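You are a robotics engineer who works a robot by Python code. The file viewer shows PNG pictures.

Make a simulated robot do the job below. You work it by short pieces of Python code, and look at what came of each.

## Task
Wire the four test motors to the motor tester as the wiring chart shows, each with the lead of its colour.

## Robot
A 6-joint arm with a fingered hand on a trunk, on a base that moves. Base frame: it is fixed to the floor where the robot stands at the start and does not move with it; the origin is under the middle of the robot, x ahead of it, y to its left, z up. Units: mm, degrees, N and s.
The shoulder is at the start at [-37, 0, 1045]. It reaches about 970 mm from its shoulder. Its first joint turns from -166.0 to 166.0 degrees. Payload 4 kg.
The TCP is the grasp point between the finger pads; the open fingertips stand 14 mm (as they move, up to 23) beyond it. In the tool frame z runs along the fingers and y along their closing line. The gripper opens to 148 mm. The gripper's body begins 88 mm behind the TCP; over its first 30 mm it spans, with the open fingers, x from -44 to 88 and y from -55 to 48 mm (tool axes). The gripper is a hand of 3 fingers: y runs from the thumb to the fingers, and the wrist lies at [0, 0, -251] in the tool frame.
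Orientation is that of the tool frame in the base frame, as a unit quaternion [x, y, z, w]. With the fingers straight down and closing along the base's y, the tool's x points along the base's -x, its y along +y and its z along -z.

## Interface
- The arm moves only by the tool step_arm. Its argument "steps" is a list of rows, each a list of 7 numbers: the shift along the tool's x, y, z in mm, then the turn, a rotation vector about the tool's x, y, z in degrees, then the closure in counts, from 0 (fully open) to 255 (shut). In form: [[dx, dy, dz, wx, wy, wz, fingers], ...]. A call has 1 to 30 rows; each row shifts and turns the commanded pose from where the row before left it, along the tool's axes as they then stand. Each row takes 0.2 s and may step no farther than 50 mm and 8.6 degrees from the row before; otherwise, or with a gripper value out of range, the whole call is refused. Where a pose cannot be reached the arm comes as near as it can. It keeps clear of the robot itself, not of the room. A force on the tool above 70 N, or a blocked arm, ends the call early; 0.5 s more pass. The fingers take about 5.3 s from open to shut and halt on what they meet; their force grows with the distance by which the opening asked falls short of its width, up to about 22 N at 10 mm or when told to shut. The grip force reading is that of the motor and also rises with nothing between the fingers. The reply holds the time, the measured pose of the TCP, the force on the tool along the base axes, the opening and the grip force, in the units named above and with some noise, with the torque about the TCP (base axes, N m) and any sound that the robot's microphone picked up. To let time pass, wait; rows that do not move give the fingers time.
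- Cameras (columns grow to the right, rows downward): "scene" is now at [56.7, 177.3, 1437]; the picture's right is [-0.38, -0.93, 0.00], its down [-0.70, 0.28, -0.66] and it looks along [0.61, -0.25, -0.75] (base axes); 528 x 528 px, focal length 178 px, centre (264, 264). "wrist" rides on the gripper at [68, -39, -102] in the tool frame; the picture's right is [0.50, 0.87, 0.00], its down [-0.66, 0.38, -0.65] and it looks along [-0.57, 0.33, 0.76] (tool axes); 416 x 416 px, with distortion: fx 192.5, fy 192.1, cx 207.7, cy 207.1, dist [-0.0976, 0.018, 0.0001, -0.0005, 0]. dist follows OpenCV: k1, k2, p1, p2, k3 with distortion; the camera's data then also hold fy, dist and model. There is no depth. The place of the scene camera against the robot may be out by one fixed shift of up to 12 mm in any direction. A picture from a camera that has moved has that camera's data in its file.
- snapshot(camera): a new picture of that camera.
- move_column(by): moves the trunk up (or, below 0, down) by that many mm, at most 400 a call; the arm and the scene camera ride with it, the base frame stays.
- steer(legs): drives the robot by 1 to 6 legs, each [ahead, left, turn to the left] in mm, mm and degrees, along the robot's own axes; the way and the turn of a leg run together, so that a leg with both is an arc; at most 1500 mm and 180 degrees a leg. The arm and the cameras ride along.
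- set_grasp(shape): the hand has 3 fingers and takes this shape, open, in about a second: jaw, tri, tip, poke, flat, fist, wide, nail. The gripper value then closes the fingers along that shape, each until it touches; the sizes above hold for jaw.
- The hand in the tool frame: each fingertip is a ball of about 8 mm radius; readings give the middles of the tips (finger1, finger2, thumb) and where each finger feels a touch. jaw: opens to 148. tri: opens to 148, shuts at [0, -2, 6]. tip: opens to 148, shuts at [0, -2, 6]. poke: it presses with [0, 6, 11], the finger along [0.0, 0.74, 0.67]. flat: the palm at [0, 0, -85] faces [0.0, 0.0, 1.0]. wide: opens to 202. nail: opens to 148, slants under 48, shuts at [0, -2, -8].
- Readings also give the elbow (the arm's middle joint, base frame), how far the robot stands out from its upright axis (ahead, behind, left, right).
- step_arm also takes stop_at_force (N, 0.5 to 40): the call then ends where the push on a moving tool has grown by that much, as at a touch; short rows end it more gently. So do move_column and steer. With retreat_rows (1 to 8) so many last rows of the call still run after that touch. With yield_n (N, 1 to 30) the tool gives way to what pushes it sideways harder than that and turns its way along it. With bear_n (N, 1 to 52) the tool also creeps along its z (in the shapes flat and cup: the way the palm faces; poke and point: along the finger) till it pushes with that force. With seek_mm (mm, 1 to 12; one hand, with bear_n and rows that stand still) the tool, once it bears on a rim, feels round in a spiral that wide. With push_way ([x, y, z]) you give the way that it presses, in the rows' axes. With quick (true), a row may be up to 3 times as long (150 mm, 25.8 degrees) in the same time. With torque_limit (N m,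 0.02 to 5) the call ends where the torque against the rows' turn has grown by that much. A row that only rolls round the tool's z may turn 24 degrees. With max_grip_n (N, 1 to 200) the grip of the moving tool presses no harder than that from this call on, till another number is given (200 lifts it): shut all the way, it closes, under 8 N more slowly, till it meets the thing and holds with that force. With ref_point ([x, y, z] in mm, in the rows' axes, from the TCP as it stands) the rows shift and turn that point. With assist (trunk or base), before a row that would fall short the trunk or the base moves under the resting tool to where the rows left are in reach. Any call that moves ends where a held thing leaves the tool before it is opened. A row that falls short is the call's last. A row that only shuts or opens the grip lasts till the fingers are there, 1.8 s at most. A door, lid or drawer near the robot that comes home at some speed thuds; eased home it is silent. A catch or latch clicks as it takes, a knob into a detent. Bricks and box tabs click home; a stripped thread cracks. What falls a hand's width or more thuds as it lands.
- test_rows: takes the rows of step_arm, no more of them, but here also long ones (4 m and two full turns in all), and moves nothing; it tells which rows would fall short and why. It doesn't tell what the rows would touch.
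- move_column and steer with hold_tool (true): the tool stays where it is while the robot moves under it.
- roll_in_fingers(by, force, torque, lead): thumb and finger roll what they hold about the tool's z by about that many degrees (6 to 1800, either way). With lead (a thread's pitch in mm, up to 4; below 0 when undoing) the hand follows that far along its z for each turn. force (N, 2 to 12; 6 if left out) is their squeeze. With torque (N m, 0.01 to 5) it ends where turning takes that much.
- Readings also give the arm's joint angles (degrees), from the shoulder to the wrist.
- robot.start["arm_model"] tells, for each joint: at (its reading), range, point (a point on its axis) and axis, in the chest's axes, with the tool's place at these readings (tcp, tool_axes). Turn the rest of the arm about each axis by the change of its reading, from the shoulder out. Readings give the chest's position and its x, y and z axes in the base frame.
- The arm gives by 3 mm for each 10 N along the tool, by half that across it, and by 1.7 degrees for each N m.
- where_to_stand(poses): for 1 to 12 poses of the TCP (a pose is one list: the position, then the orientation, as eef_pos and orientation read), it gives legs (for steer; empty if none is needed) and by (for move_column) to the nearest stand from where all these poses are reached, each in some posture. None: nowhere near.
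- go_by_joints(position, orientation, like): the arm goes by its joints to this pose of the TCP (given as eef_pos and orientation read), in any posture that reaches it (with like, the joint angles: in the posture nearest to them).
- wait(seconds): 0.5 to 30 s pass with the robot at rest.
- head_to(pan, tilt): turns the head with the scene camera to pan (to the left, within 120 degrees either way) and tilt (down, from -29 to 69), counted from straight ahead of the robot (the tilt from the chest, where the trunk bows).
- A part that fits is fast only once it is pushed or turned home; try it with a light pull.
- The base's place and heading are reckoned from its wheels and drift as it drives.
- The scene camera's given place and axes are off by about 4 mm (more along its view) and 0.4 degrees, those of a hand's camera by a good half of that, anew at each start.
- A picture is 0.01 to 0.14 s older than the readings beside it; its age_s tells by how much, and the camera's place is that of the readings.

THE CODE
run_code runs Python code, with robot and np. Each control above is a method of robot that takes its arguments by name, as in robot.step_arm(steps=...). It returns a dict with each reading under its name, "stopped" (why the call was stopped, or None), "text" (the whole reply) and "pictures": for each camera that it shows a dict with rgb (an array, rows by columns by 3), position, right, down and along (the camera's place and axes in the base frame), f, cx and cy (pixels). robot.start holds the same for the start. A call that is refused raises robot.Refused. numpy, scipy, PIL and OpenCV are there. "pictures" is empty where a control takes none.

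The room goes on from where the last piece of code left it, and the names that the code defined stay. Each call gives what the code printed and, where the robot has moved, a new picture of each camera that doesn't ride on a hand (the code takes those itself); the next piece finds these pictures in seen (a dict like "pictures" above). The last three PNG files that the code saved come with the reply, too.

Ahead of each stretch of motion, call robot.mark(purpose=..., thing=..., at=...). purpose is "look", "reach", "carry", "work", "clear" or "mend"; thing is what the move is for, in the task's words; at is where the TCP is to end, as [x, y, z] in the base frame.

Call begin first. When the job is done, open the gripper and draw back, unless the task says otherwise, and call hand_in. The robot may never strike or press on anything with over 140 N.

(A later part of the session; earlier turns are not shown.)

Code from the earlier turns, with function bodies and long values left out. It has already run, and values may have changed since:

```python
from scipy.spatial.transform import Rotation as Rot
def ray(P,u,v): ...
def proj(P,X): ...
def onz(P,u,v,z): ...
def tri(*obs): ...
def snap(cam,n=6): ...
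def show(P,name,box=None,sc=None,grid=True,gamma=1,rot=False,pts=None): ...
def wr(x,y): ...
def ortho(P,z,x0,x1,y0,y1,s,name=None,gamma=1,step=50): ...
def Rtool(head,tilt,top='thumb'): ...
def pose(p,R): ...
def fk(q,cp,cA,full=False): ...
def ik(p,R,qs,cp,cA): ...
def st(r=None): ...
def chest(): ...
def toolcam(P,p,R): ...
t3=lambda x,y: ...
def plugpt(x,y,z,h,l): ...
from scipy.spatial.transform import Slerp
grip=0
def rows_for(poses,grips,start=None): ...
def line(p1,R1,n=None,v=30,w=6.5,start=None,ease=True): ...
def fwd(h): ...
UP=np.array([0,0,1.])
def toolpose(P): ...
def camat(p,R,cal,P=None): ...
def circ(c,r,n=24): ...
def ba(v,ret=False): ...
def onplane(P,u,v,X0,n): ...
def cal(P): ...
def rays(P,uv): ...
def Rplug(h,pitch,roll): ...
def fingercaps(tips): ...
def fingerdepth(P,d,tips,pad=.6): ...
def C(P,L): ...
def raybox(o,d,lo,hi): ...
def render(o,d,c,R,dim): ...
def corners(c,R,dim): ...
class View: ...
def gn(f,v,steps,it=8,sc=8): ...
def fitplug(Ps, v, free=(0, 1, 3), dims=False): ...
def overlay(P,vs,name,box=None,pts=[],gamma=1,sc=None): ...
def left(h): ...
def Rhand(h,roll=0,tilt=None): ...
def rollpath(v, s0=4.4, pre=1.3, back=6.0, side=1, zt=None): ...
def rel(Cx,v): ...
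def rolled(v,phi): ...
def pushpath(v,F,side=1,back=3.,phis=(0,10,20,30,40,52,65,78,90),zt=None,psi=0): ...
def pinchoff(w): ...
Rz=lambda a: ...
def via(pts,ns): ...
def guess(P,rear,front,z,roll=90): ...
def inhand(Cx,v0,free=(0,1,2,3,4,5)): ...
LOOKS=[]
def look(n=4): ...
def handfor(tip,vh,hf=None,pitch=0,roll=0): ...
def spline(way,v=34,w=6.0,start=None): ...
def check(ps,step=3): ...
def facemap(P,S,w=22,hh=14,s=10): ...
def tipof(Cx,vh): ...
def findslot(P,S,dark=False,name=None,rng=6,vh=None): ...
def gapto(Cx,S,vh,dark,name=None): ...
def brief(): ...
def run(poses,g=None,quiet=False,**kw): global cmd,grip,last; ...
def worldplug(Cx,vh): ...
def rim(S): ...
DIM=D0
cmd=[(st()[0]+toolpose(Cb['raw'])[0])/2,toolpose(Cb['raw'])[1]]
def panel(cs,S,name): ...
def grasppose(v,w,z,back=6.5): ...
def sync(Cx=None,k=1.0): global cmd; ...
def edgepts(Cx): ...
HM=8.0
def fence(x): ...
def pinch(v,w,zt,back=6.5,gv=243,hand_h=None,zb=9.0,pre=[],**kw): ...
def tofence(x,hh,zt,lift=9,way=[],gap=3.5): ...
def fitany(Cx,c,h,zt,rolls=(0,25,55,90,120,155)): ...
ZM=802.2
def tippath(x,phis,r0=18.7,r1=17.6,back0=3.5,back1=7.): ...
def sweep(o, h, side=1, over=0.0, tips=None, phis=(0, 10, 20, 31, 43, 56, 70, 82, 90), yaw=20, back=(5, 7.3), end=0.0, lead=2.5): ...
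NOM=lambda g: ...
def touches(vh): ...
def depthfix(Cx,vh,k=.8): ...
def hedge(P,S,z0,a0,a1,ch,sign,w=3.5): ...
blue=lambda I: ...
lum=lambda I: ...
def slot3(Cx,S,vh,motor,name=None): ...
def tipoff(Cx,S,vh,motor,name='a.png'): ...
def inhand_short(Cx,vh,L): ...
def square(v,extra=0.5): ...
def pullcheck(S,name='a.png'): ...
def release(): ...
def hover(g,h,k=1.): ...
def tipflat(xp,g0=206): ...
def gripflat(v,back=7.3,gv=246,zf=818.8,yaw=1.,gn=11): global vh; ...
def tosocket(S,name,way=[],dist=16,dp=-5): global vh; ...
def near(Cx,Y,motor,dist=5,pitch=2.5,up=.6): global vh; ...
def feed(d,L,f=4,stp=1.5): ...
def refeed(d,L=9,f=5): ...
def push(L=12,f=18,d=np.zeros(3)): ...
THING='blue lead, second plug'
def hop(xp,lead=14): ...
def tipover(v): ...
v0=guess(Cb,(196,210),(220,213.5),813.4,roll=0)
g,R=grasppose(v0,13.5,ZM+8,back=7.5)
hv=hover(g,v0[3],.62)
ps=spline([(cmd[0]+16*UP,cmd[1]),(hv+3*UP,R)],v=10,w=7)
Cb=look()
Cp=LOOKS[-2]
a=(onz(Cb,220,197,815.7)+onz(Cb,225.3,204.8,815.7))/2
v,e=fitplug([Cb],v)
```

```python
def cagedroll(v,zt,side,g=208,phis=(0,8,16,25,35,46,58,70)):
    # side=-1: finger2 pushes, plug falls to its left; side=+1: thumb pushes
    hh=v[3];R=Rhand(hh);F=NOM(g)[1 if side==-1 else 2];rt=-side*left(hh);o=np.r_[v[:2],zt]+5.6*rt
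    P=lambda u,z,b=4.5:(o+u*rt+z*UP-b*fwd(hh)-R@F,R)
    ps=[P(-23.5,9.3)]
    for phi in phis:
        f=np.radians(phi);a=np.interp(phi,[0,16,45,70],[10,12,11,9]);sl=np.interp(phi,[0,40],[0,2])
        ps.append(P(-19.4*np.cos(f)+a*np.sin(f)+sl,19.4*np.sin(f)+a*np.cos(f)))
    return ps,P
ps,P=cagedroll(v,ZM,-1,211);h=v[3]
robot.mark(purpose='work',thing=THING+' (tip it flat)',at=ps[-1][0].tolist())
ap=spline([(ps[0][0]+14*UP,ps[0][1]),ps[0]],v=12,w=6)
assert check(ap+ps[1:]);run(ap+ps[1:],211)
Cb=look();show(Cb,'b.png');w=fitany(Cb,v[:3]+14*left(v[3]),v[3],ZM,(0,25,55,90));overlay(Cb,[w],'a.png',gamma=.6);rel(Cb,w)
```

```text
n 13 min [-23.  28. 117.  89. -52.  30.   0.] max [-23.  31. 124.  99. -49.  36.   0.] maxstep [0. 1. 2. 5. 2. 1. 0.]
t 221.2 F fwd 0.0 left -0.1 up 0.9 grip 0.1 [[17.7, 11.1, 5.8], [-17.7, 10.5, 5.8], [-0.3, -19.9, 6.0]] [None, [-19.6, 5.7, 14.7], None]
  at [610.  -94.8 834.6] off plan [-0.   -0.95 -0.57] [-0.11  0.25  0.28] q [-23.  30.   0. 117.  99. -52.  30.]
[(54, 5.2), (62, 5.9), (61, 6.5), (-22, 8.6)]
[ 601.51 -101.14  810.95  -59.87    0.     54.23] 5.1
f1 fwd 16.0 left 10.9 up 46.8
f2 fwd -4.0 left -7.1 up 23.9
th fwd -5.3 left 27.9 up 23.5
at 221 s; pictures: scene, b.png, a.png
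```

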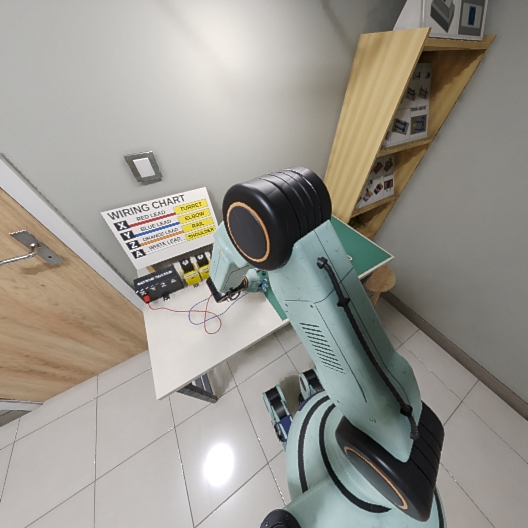

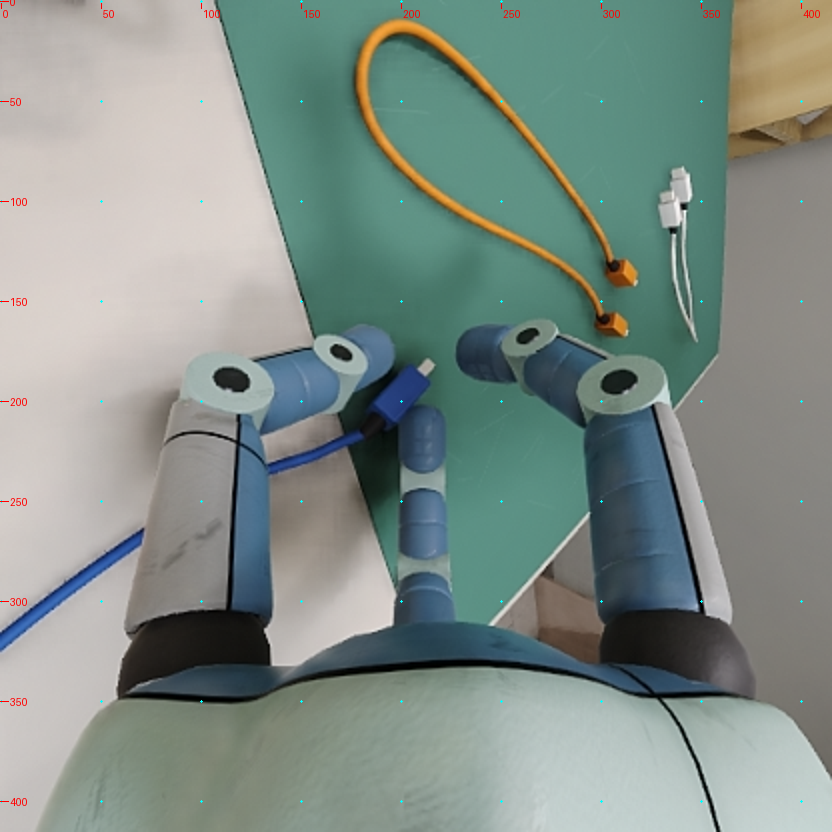

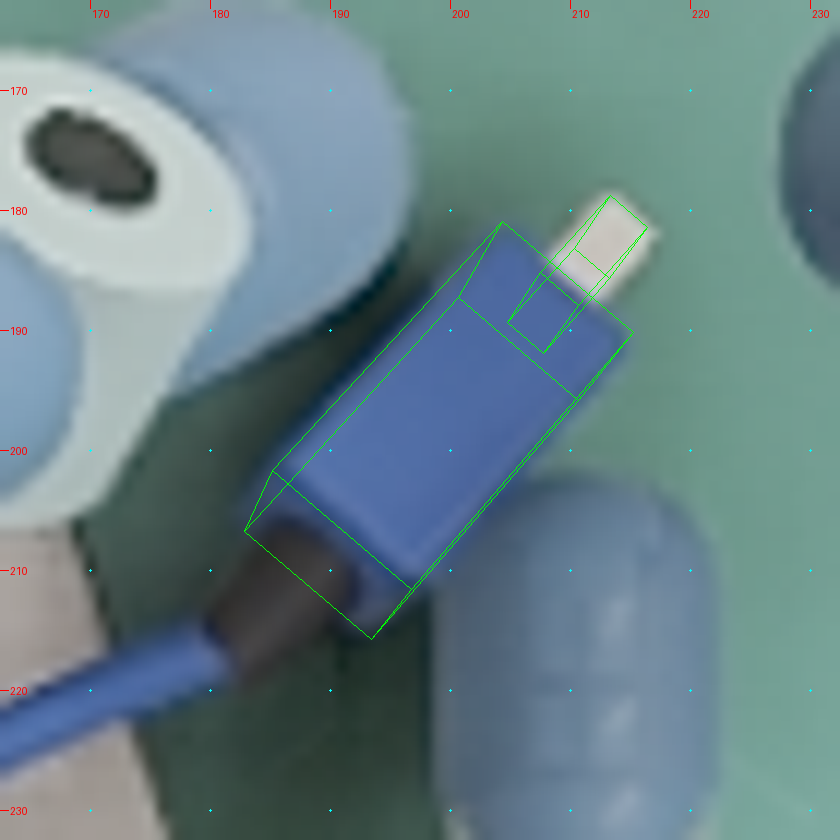

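```python
p0,R=cmd[0].copy(),cmd[1];l=left(w[3])
run([(p0+3*l+.3*UP,R),(p0+6*l+.3*UP,R),(p0+9*l,R),(p0+12*l-.3*UP,R)])
Cb=look();show(Cb,'b.png');w=fitany(Cb,w[:3]+7*left(v[3]),w[3],ZM,(0,25,55,90));overlay(Cb,[w],'a.png',gamma=.6);rel(Cb,w)
```

```text
t 222.4 F fwd 0.1 left -0.6 up -0.1 grip 0.1 [[17.7, 11.1, 5.8], [-17.7, 10.5, 5.8], [-0.3, -19.9, 6.0]] None
  at [619.9 -90.3 836.7] off plan [-0.48 -2.47  1.83] [-0.15  0.22  0.26] q [-24.  31.   0. 114. 100. -52.  28.]
[(7, 6.9), (7, 7.0), (88, 9.8), (88, 9.9)]
[609.45 -99.76 808.61 -62.93   0.     6.78] 6.9
f1 fwd 13.7 left 15.6 up 48.5
f2 fwd -5.3 left -3.5 up 25.6
th fwd -8.5 left 31.4 up 25.2
at 222 s; pictures: scene, b.png, a.png
```

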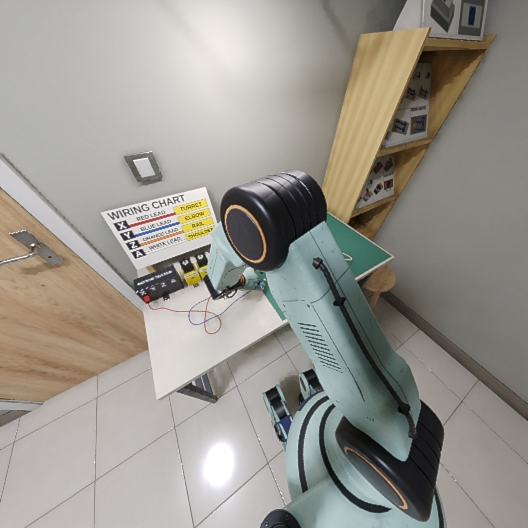

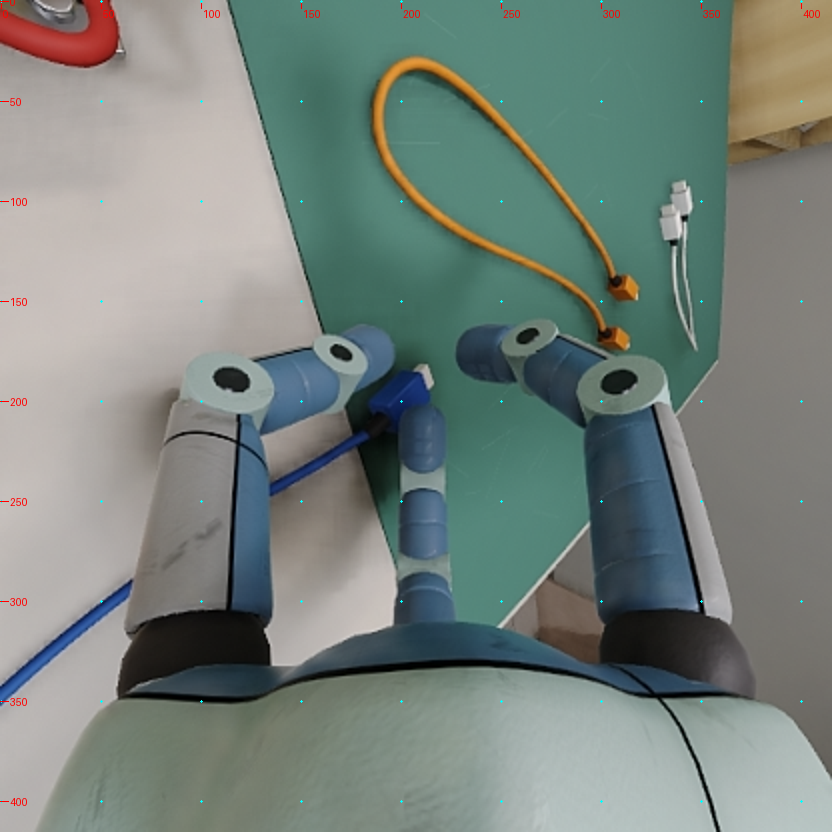

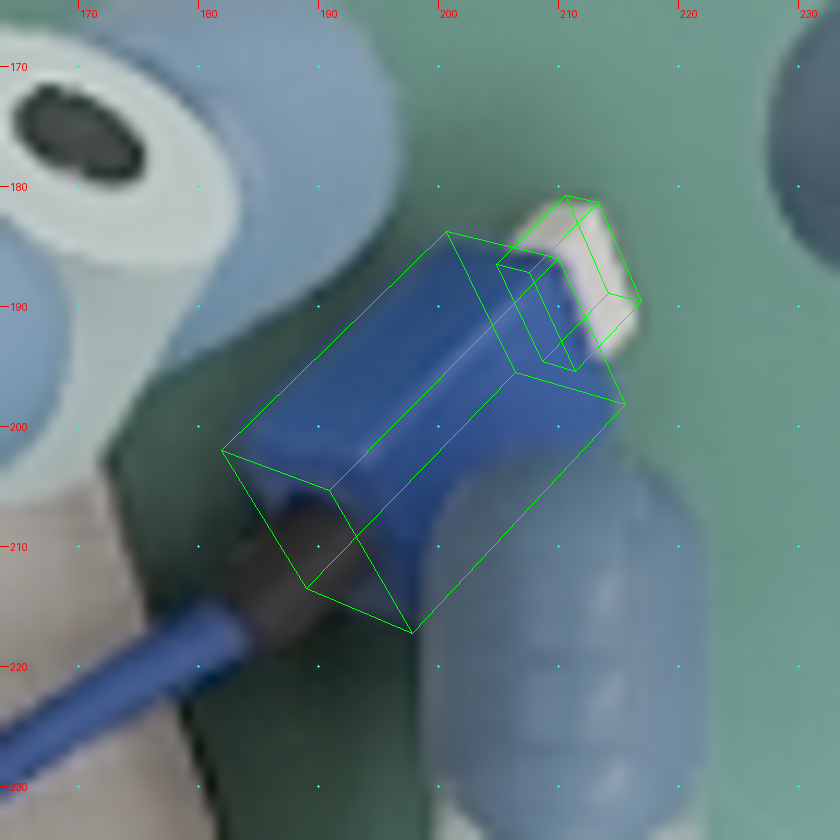

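```python
sync(k=.6)
w2,e=fitplug([Cb],np.r_[w[:2],ZM+5.8,w[3],0,3]);print(w2,e)
Cb=gripflat(w2,back=8,zf=818.0,gn=13,gv=248)
print((toolpose(Cb['raw'])[0]+st()[0])/2)
```

```text
sync [-0.24 -1.84  1.9 ] [-0.16  0.19  0.31]
[ 609.24 -100.34  808.    -63.39    0.      3.  ] 6.8
shift [-13.04  -5.91   0.  ] yaw -5.600930805697715
t 224.6 F fwd -0.1 left -0.2 up 3.5 grip 13.2 [[8.3, 4.1, 3.1], [-12.8, 10.6, 3.9], [0.2, -8.5, 4.8]] [[4.8, 3.9, 8.5], [-10.3, 4.9, 4.5], [-2.0, -5.3, 5.5]]
  at [608.8 -96.  818.6] off plan [ 1.78 -1.    0.6 ] [-0.19 -0.03 -0.17] q [-24.  34.   0. 113. 104. -54.  31.]
[606.25 -98.01 807.8  -50.27   0.    12.25] 4.8
f1 fwd 7.9 left 1.5 up 22.5
f2 fwd -5.1 left -12.1 up 10.8
th fwd 2.0 left 9.9 up 11.5
vh [ 1.15 -2.65 -9.94 13.37 -0.12 12.35] free pitch (array([ -4.59,  -2.35,  -9.94,  11.02, -30.5 ,   3.29]), 5.2)
[608.46 -95.89 818.17]
at 225 s; pictures: scene, a.png
```

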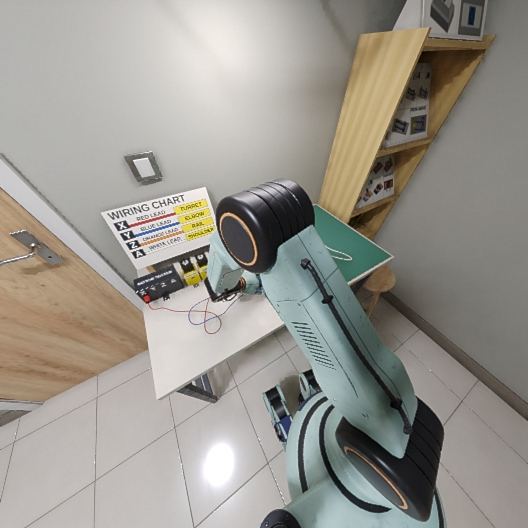

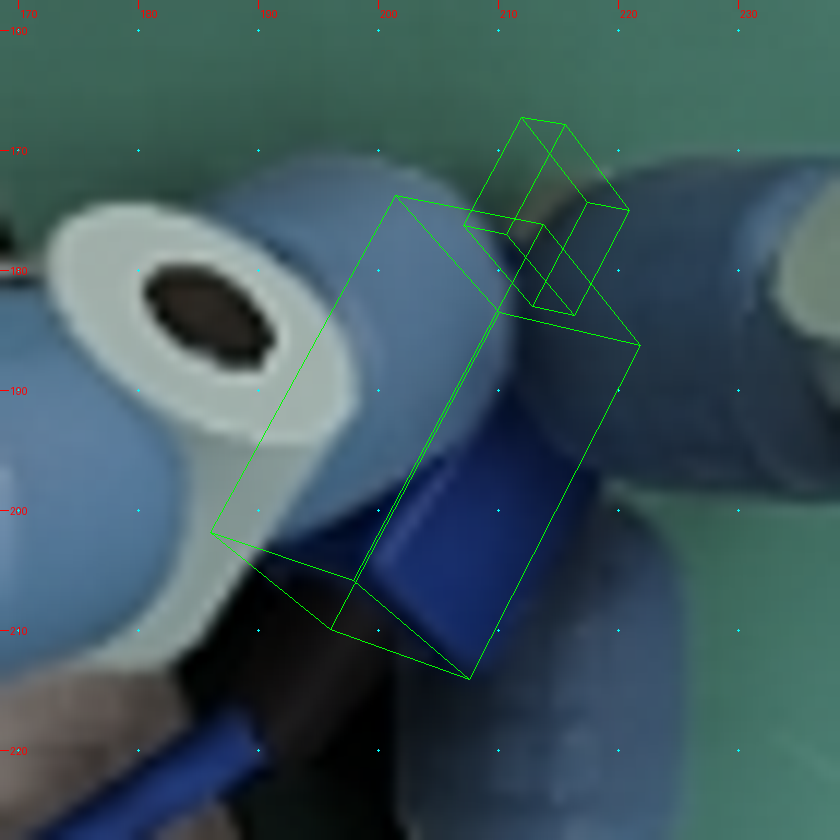

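```python
robot.mark(purpose='mend',thing=THING+' (stood up again, tip it flat anew)',at=cmd[0].tolist())
run([(cmd[0]+2.5*UP,cmd[1]),(cmd[0]+5*UP,cmd[1]),(cmd[0]+5*UP,cmd[1])],204,max_grip_n=200)
Cb=look();sync();show(Cb,'b.png');v=fitany(Cb,[604,-96],-58,ZM,(0,55,90,120));overlay(Cb,[v],'a.png',gamma=.6);rel(Cb,v)
```

```text
t 225.7 F fwd -0.4 left -0.5 up 0.7 grip 0.0 [[18.2, 10.3, 6.2], [-21.4, 12.1, 6.1], [-0.2, -20.7, 4.8]] [None, None, [-5.4, -23.4, 14.0]]
  at [607.  -94.8 821.9] off plan [-0.02  0.2  -1.1 ] [-0.09  0.2  -0.21] q [-24.  34.   0. 113. 105. -55.  30.]
sync [ 0.12  0.81 -1.11] [-0.09  0.03 -0.01]
[(4, 5.6), (86, 5.6), (86, 5.7), (140, 7.3)]
[603.64 -96.69 808.22 -55.84   0.     3.59] 5.6
f1 fwd 17.9 left 2.5 up 33.3
f2 fwd -7.1 left -15.8 up 8.5
th fwd -1.6 left 22.9 up 10.8
at 226 s; pictures: scene, b.png, a.png
```

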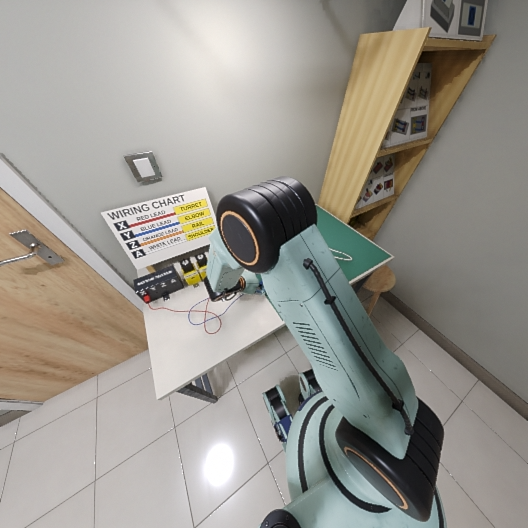

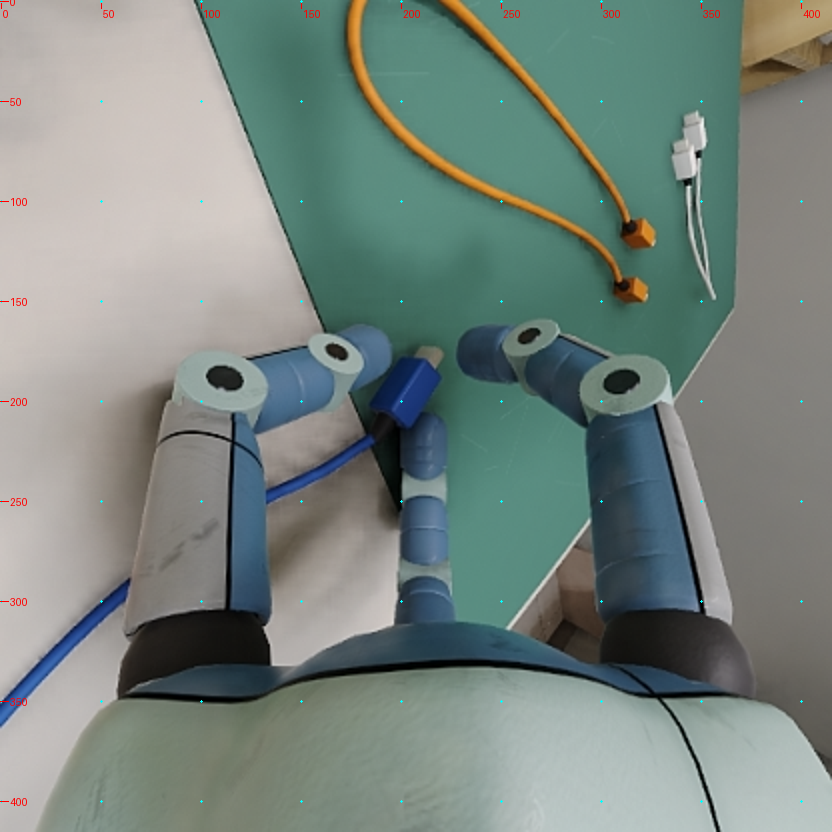

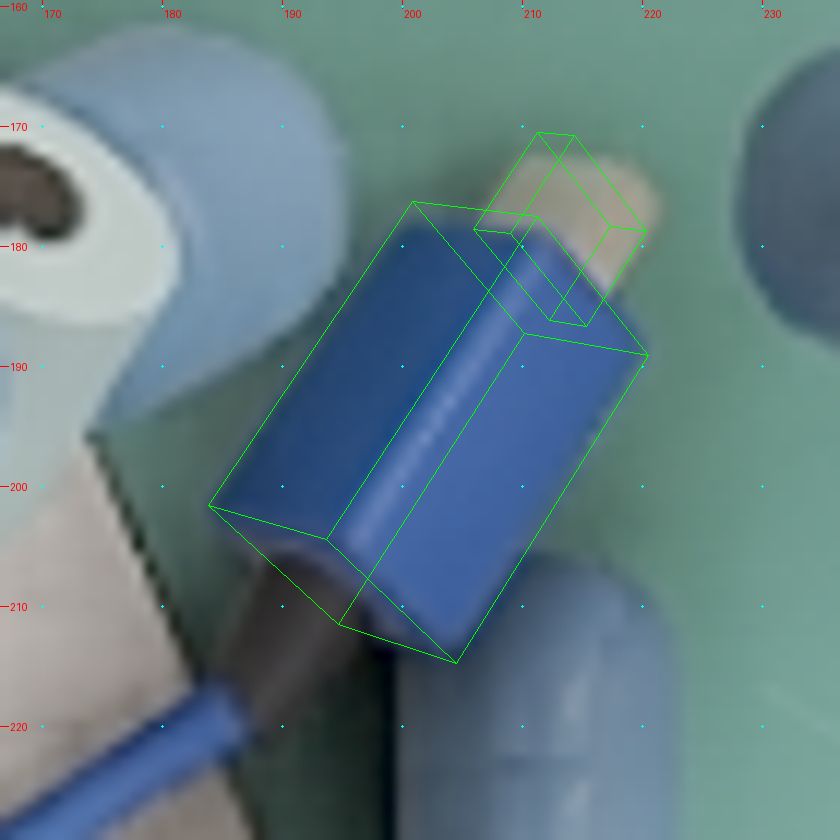

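```python
v,e=fitplug([Cb],np.r_[v[:2],ZM+6.75,v[3],0,90]);print(v,e)
def rollflat(v,side,g=None,uend=14,zt=ZM):
    global h
    g=g or grip;ps,P=cagedroll(v,zt,side,g);h=v[3]
    ps+=[P(7,21.6),P(10.5,21.8),P(uend,22.3)]
    robot.mark(purpose='work',thing=THING+' (tip it flat)',at=ps[-1][0].tolist())
    if cmd[0][2]>ps[0][0][2]+10: ap=spline([(ps[0][0]+14*UP,ps[0][1]),ps[0]],v=12,w=6)
    else: ap=line(ps[0][0]+1*UP,ps[0][1],2)
    assert check(ap+ps[1:]);run(ap+ps[1:],g)
    Cx=look();show(Cx,'b.png');a=np.array([0,25,55,90]);a=a if side==-1 else 180-a
    fs=[fitany(Cx,v[:3]-side*k*left(v[3]),v[3],zt,a) for k in (15,23)];es=[fitplug([Cx],f,free=(0,))[1] for f in fs];w=fs[int(np.argmin(es))]
    overlay(Cx,[w],'a.png',gamma=.6);rel(Cx,w);return Cx,w
Cb,w=rollflat(v,-1)
```

```text
[604.12 -95.44 808.95 -56.39   0.    90.  ] 6.0
n 13 min [-25.  31. 111.  96. -53.  26.   0.] max [-24.  33. 118. 102. -51.  33.   0.] maxstep [0. 1. 2. 4. 1. 1. 0.]
t 228.6 F fwd -0.2 left 0.4 up -1.1 grip 0.0 [[19.8, 10.7, 6.0], [-19.1, 11.7, 6.0], [0.6, -22.8, 5.6]] None
  at [637.4 -73.9 837. ] off plan [ 1.21 -1.29  0.08] [-0.23  0.19 -0.2 ] q [-24.  33.   0. 111. 102. -53.  25.]
[(0, 8.6), (0, 9.0), (82, 12.2), (82, 12.4)]
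[619.9  -88.2  807.81 -61.43   0.     0.52] 8.9
[(0, 9.0), (1, 9.3), (1, 9.5), (82, 12.3)]
[619.9  -88.23 807.81 -61.92   0.    -0.25] 8.6
f1 fwd 14.0 left 24.1 up 48.1
f2 fwd -6.2 left 1.7 up 23.5
th fwd -10.3 left 41.2 up 23.5
at 229 s; pictures: scene, b.png, a.png
```

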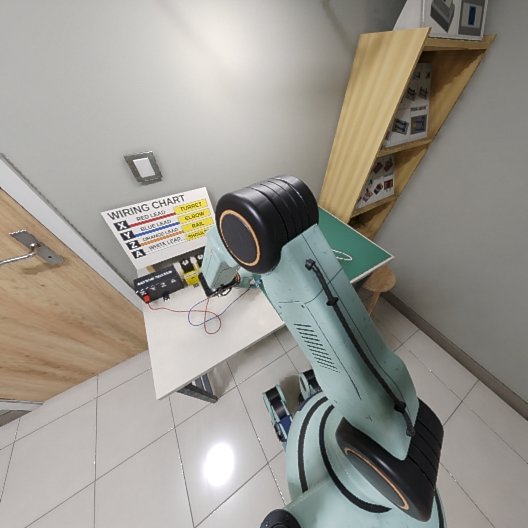

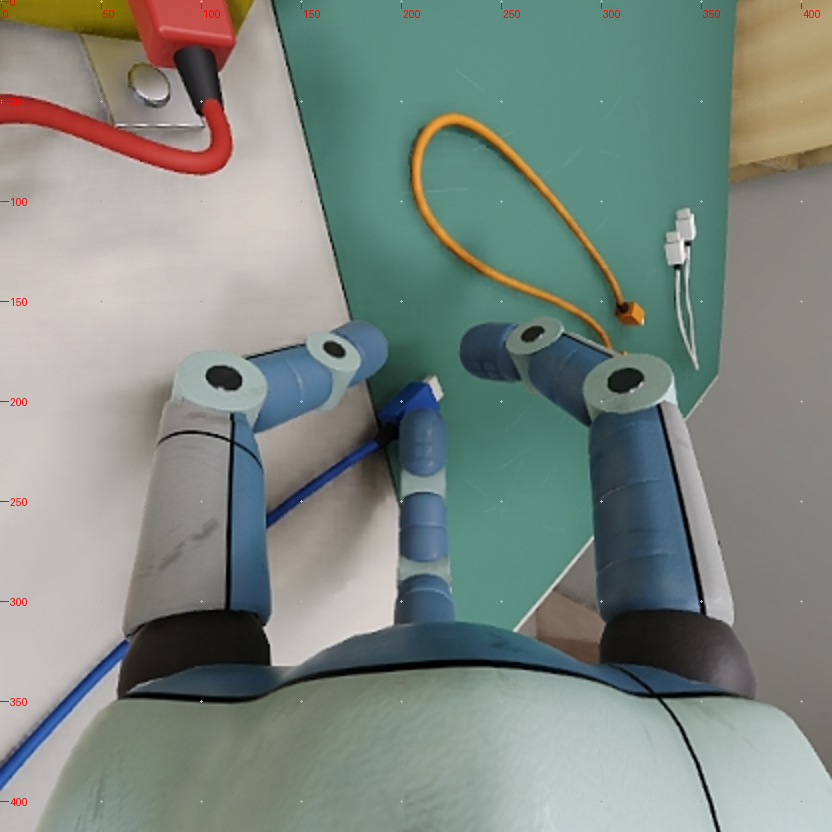

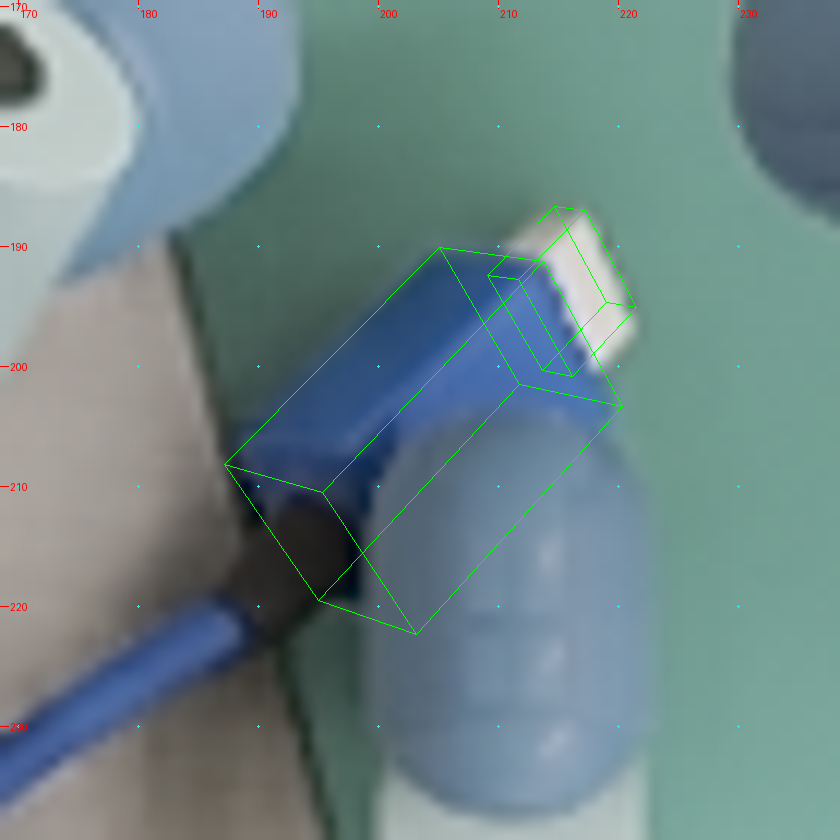

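```python
def lower(v,back=9.5,zt=ZM):
    R=Rhand(v[3]);T=NOM(grip);mt=(T[1]+T[2])/2;g=np.r_[v[:2],zt+10.2]-back*fwd(v[3])-R@mt
    Cx=LOOKS[-1];off=toolpose(Cx['raw'])[0]-cmd[0];off[2]=0;g-=off
    robot.mark(purpose='reach',thing=THING,at=g.tolist())
    p0=cmd[0].copy();z=max(p0[2]+2.5,g[2]+14.5);d=g-p0;d[2]=0
    Rm=Slerp([0,1],Rot.from_matrix([cmd[1],R]))([.15,.55,.9]).as_matrix();q=np.r_[p0[:2],z]
    run([(q+.15*d,Rm[0]),(q+.55*d,Rm[1]),(q+.9*d,Rm[2]),(q+d-3*UP,R),(g+4*UP,R),(g,R)])
    Cx=look();sync(k=.6);w=fitany(Cx,v,v[3],zt,(0,40,90,140));overlay(Cx,[w],'b.png',gamma=.6);rel(Cx,w);return Cx,w
Cb,w=lower(w)
```

```text
t 230.3 F fwd -2.1 left -3.2 up 6.6 grip 0.0 [[19.8, 10.7, 6.0], [-15.6, 15.8, 4.9], [0.6, -22.8, 5.6]] [None, [-15.7, 10.7, 8.6], None]
  at [617.1 -82.7 827.5] off plan [ 0.39 -0.74  2.68] [-0.15  0.12  0.33] q [-25.  34.   0. 112. 105. -55.  28.]
sync [0.31 0.18 2.53] [-0.2   0.18  0.28]
[(89, 8.3), (89, 8.6), (0, 9.3), (-1, 9.9)]
[610.47 -91.63 809.09 -57.62   0.    87.79] 5.8
f1 fwd 13.9 left 10.6 up 39.9
f2 fwd -7.2 left -10.2 up 19.8
th fwd -7.3 left 31.4 up 15.3
at 230 s; pictures: scene, b.png
```

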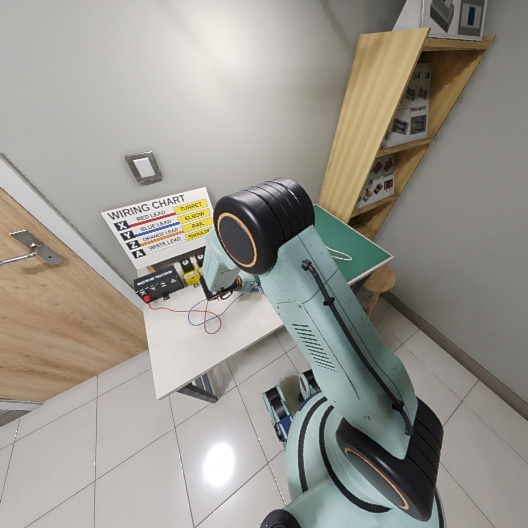

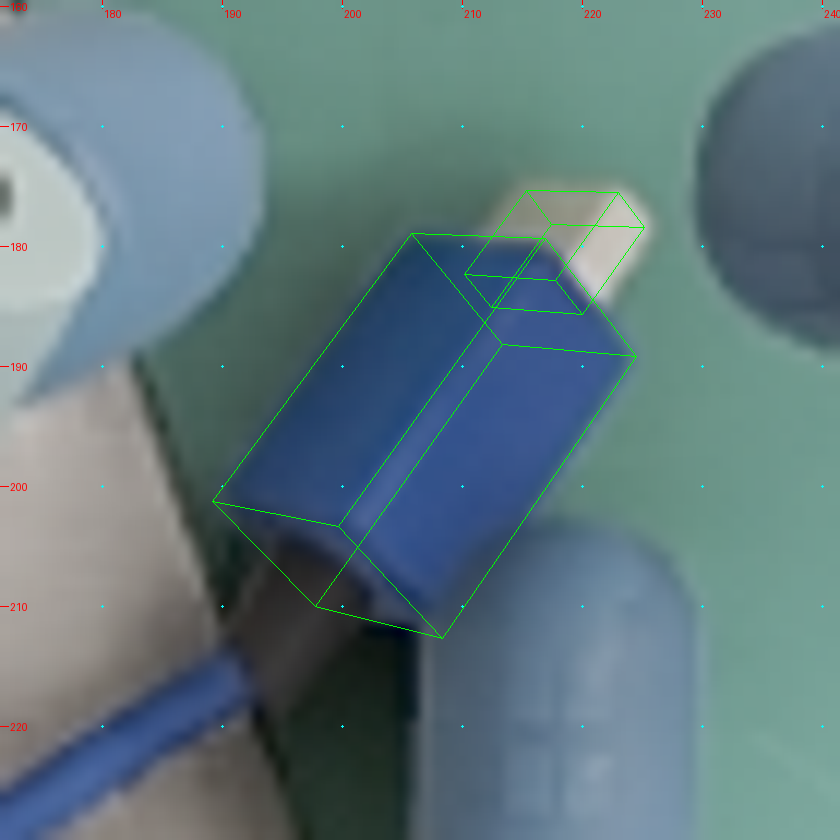

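```python
def leadpose(o,hh,side,u,z,b,yw,psi,g=218):
    F=NOM(g)[1 if side==1 else 2];R=Rot.from_rotvec(fwd(hh)*side*psi,degrees=True).as_matrix()@Rhand(hh-side*yw)
    return (o-side*u*left(hh)+z*UP-b*fwd(hh)-R@F,R)
def refit(Cx,v,side,ks,zt=ZM):
    a=np.array([0,25,55,90]);a=a if side==-1 else 180-a
    fs=[fitany(Cx,v[:3]-side*k*left(v[3]),v[3],zt,a) for k in ks];es=[fitplug([Cx],f,free=(0,))[1] for f in fs];w=fs[int(np.argmin(es))]
    overlay(Cx,[w],'a.png',gamma=.6);show(Cx,'b.png');rel(Cx,w);return w
def sweep1(v,side,zt=ZM,b=4,uend=7,pre=[]):
    global h
    h=hh=v[3];o=np.r_[v[:2],zt]-side*5.6*left(hh);ps=[leadpose(o,hh,side,-25.5,10,b,20,0)]
    for phi in (3,12,22,33,45,57,70):
        f=np.radians(phi);a=np.interp(phi,[0,16,45,70],[10,12,11,9]);sl=np.interp(phi,[0,40],[-1,1.5])
        ps.append(leadpose(o,hh,side,-19.4*np.cos(f)+a*np.sin(f)+sl,19.4*np.sin(f)+a*np.cos(f),b,20*np.interp(phi,[25,90],[1,.3]),-np.interp(phi,[5,60],[0,16])))
    ps.append(leadpose(o,hh,side,uend,21.2,b,8,-17))
    robot.mark(purpose='work',thing=THING+' (tip it flat)',at=ps[-1][0].tolist())
    ap=spline(pre+[(ps[0][0]+15*UP,ps[0][1]),ps[0]],v=14,w=6)
    assert check(ap+ps[1:]);k=3 if pre else 0
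    run(ap+ps[1:],[grip]*k+[218]*(len(ap)+len(ps)-1-k),max_grip_n=200)
    Cx=look();return Cx,refit(Cx,v,side,(12,18),zt)
v=w.copy();cmd[0][2]-=1.5
Cb,w=sweep1(v,-1,b=2.5,pre=[(cmd[0]+13*UP-3*left(v[3]),cmd[1])])
```

```text
n 16 min [-25.  24. 112.  58. -55.  28.   0.] max [-18.  33. 134. 105. -45.  67.   0.] maxstep [ 2.  2.  6. 10.  3.  5.  0.]
t 233.8 F fwd -0.4 left -0.5 up 1.4 grip 0.0 [[16.1, 9.4, 5.5], [-15.1, 8.7, 5.7], [0.3, -19.2, 6.3]] [None, None, [-4.9, -19.6, 15.5]]
  at [608.2 -95.7 830.6] off plan [1.68 0.36 1.39] [-0.31  0.1   0.12] q [-21.  29.   0. 131.  65. -50.  67.]
[(5, 3.7), (157, 8.2), (24, 8.7), (25, 9.6)]
[625.45 -83.23 808.37 -61.02   0.     4.55] 3.7
[(4, 3.5), (0, 4.0), (0, 4.8), (111, 11.5)]
[625.44 -83.39 808.24 -60.59   0.     3.68] 3.7
f1 fwd 19.0 left -21.4 up 39.8
f2 fwd 3.7 left -33.0 up 15.2
th fwd -2.4 left -2.8 up 23.4
at 234 s; pictures: scene, a.png, b.png
```

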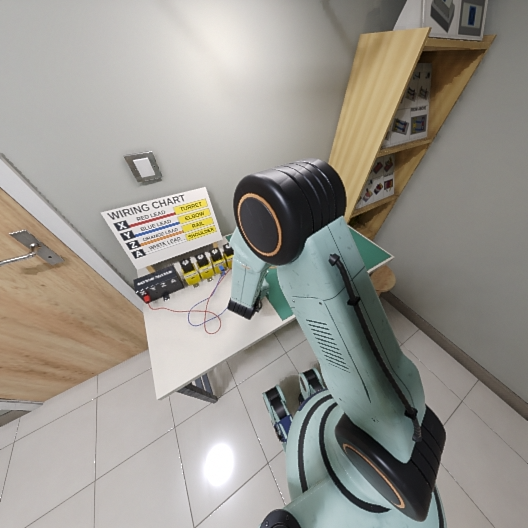

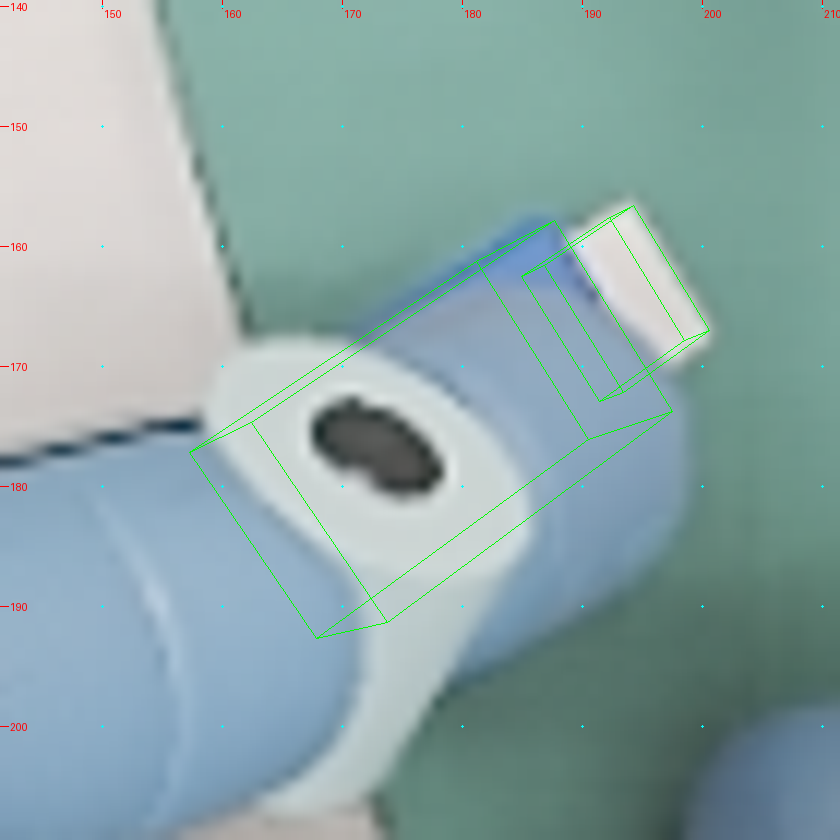

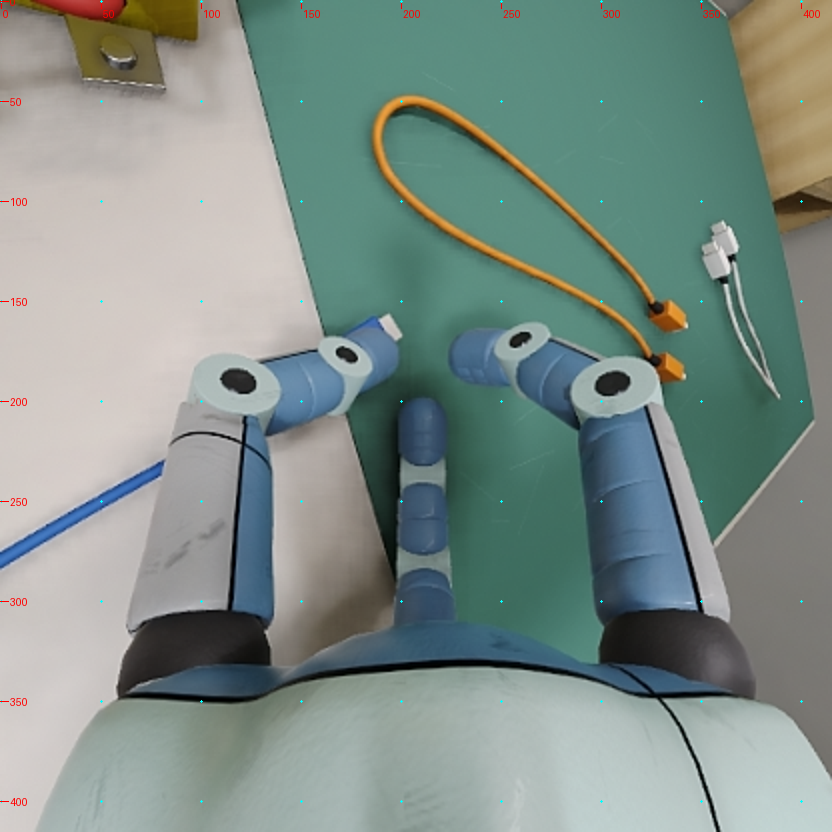

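```python
def sweep2(w,side,zt=ZM,b=8.0):
    Cx=LOOKS[-1];hh=w[3];o=np.r_[w[:2],zt];off=toolpose(Cx['raw'])[0]-cmd[0];off[2]*=.5
    ps=[leadpose(o-off,hh,side,u,z,bb,yw,psi,224) for u,z,bb,yw,psi in((1,22,b-3,6,-17),(5.3,21.6,b-1,2,-17),(9.2,20,b,0,-16),(12.2,17.2,b,0,-12),(14,13.2,b,0,-6),(14.8,9.6,b,0,0))]
    assert check(ps);run(ps,224)
    Cx=look();w=fitany(Cx,w,hh,zt,(0,30,90,150));overlay(Cx,[w],'b.png',gamma=.6);rel(Cx,w);return Cx,w
Cb,w=sweep2(w,-1)
```

```text
n 6 min [-25.  30. 111.  74. -54.  29.   0.] max [-23.  35. 127. 104. -50.  64.   0.] maxstep [ 1.  2.  4.  7.  2. 11.  0.]
t 235.5 F fwd -0.5 left 2.8 up 15.9 grip 0.1 [[14.2, 7.6, 6.4], [-15.1, 8.7, 5.7], [-0.2, -10.3, 1.7]] [None, None, [-5.5, -9.6, 11.8]]
  at [622.8 -77.3 827.4] off plan [2.06 0.14 5.43] [-0.18 -0.34 -0.07] q [-25.  34.   0. 111. 104. -55.  28.]
[(181, 7.9), (6, 8.4), (5, 8.8), (91, 15.9)]
[624.45 -83.66 807.92 -59.2    0.   186.82] 9.3
f1 fwd 9.7 left 1.2 up 36.1
f2 fwd -7.7 left -13.9 up 18.0
th fwd -7.9 left 10.0 up 23.3
at 236 s; pictures: scene, b.png
```

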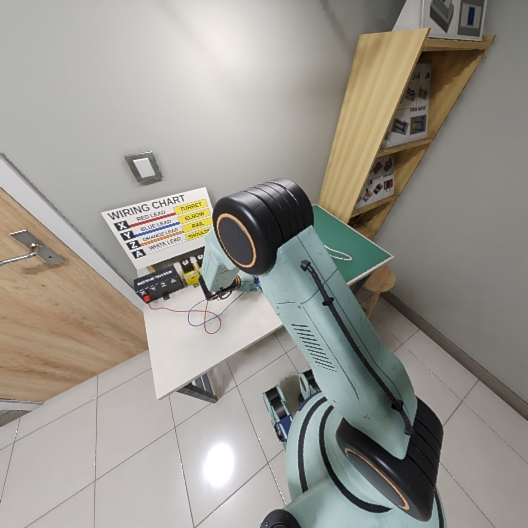

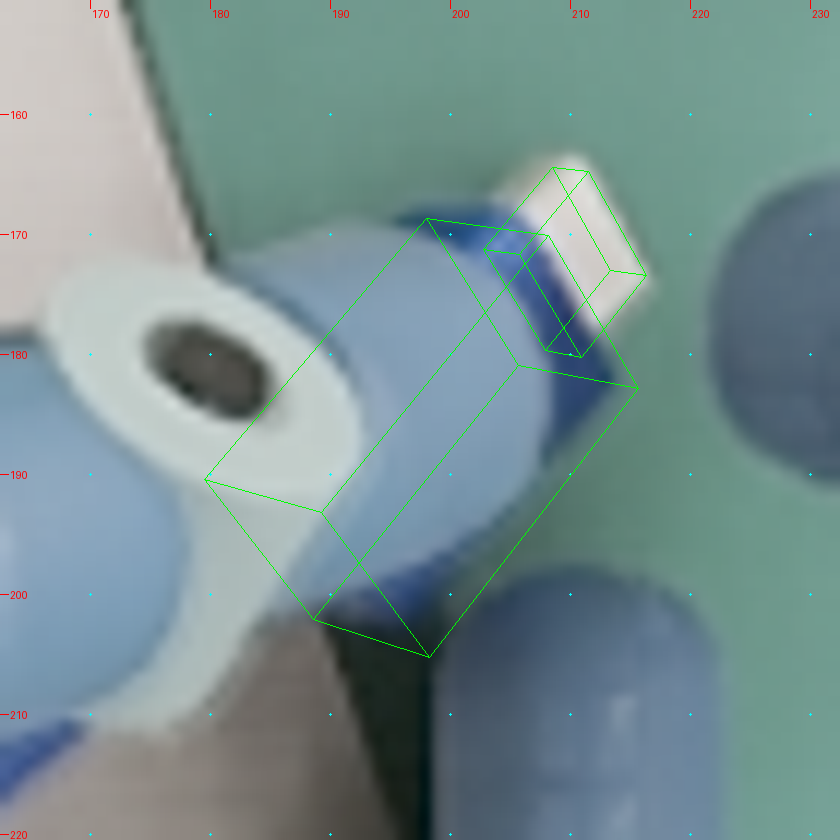

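```python
p0,R=cmd[0].copy(),cmd[1];l=left(w[3])
ps=[(p0+(u-16.8)*l+(z-11.2)*UP,R) for u,z in((13,17.5),(11,21.4),(13.8,21.0),(16.3,18.6),(17.2,14.5),(16.8,10.3))]
run(ps,217)
Cb=look();w=fitany(Cb,w,w[3],ZM,(0,30,90,150));overlay(Cb,[w],'b.png',gamma=.6);rel(Cb,w)
```

```text
t 237.6 F fwd -0.8 left 0.0 up -0.1 grip 0.0 [[16.7, 9.1, 5.6], [-15.9, 9.8, 6.0], [0.3, -19.1, 5.7]] None
  at [621.4 -79.1 822. ] off plan [ 0.66 -1.66  0.93] [-0.13  0.06  0.06] q [-25.  35.   0. 111. 104. -54.  28.]
[(84, 6.7), (2, 6.8), (182, 7.0), (0, 7.1)]
[620.32 -81.25 809.53 -58.38   0.    83.49] 6.9
f1 fwd 15.5 left 2.5 up 31.3
f2 fwd -3.5 left -13.7 up 10.3
th fwd -2.6 left 19.4 up 10.1
at 238 s; pictures: scene, b.png
```

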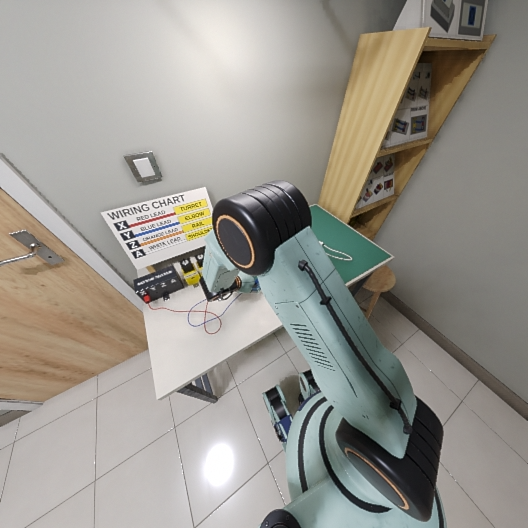

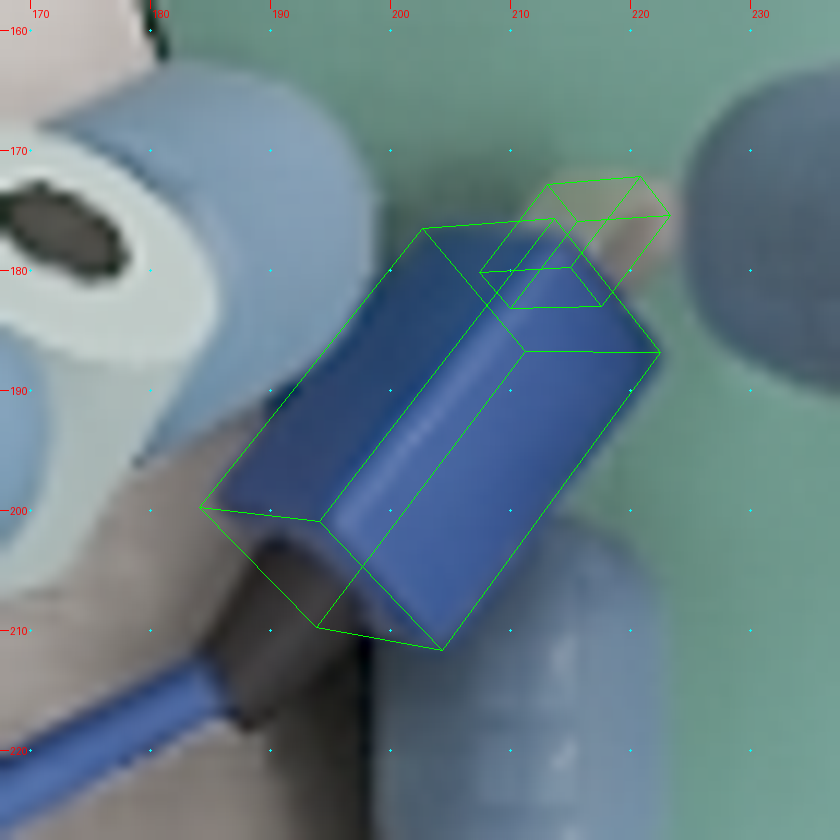

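```python
sync(k=.7)
v,e=fitplug([Cb],np.r_[w[:2],ZM+6.75,w[3],0,90]);print(v,e)
Cb,w=sweep1(v,1,b=3,pre=[(cmd[0]+16*UP-1*left(v[3]),cmd[1])])
```

```text
sync [ 0.92 -1.45  0.38] [-0.2   0.15 -0.2 ]
[620.53 -81.33 808.95 -57.37   0.    90.  ] 7.0
n 15 min [-25.  32.  91. 104. -72.   5.   0.] max [-24.  43. 112. 123. -54.  28.   0.] maxstep [0. 3. 8. 6. 4. 3. 0.]
t 241.2 F fwd 0.4 left -0.1 up 0.6 grip 0.1 [[16.7, 9.1, 5.6], [-15.9, 9.8, 6.0], [0.3, -19.1, 5.7]] None
  at [625.3 -79.3 829.8] off plan [-0.64 -0.1   0.59] [-0.21  0.25  0.27] q [-25.  42.   0.  96. 119. -69.   5.]
[(69, 10.0), (88, 10.0), (156, 13.2), (155, 13.4)]
[602.29 -87.78 810.49 -55.92   0.    72.76] 11.9
[(76, 11.4), (168, 12.1), (167, 12.5), (158, 13.2)]
[602.04 -88.18 810.13 -55.84   0.    73.26] 11.9
f1 fwd 23.9 left 25.2 up 39.1
f2 fwd 2.9 left 5.9 up 23.3
th fwd 7.7 left 37.1 up 13.4
at 241 s; pictures: scene, a.png, b.png
```

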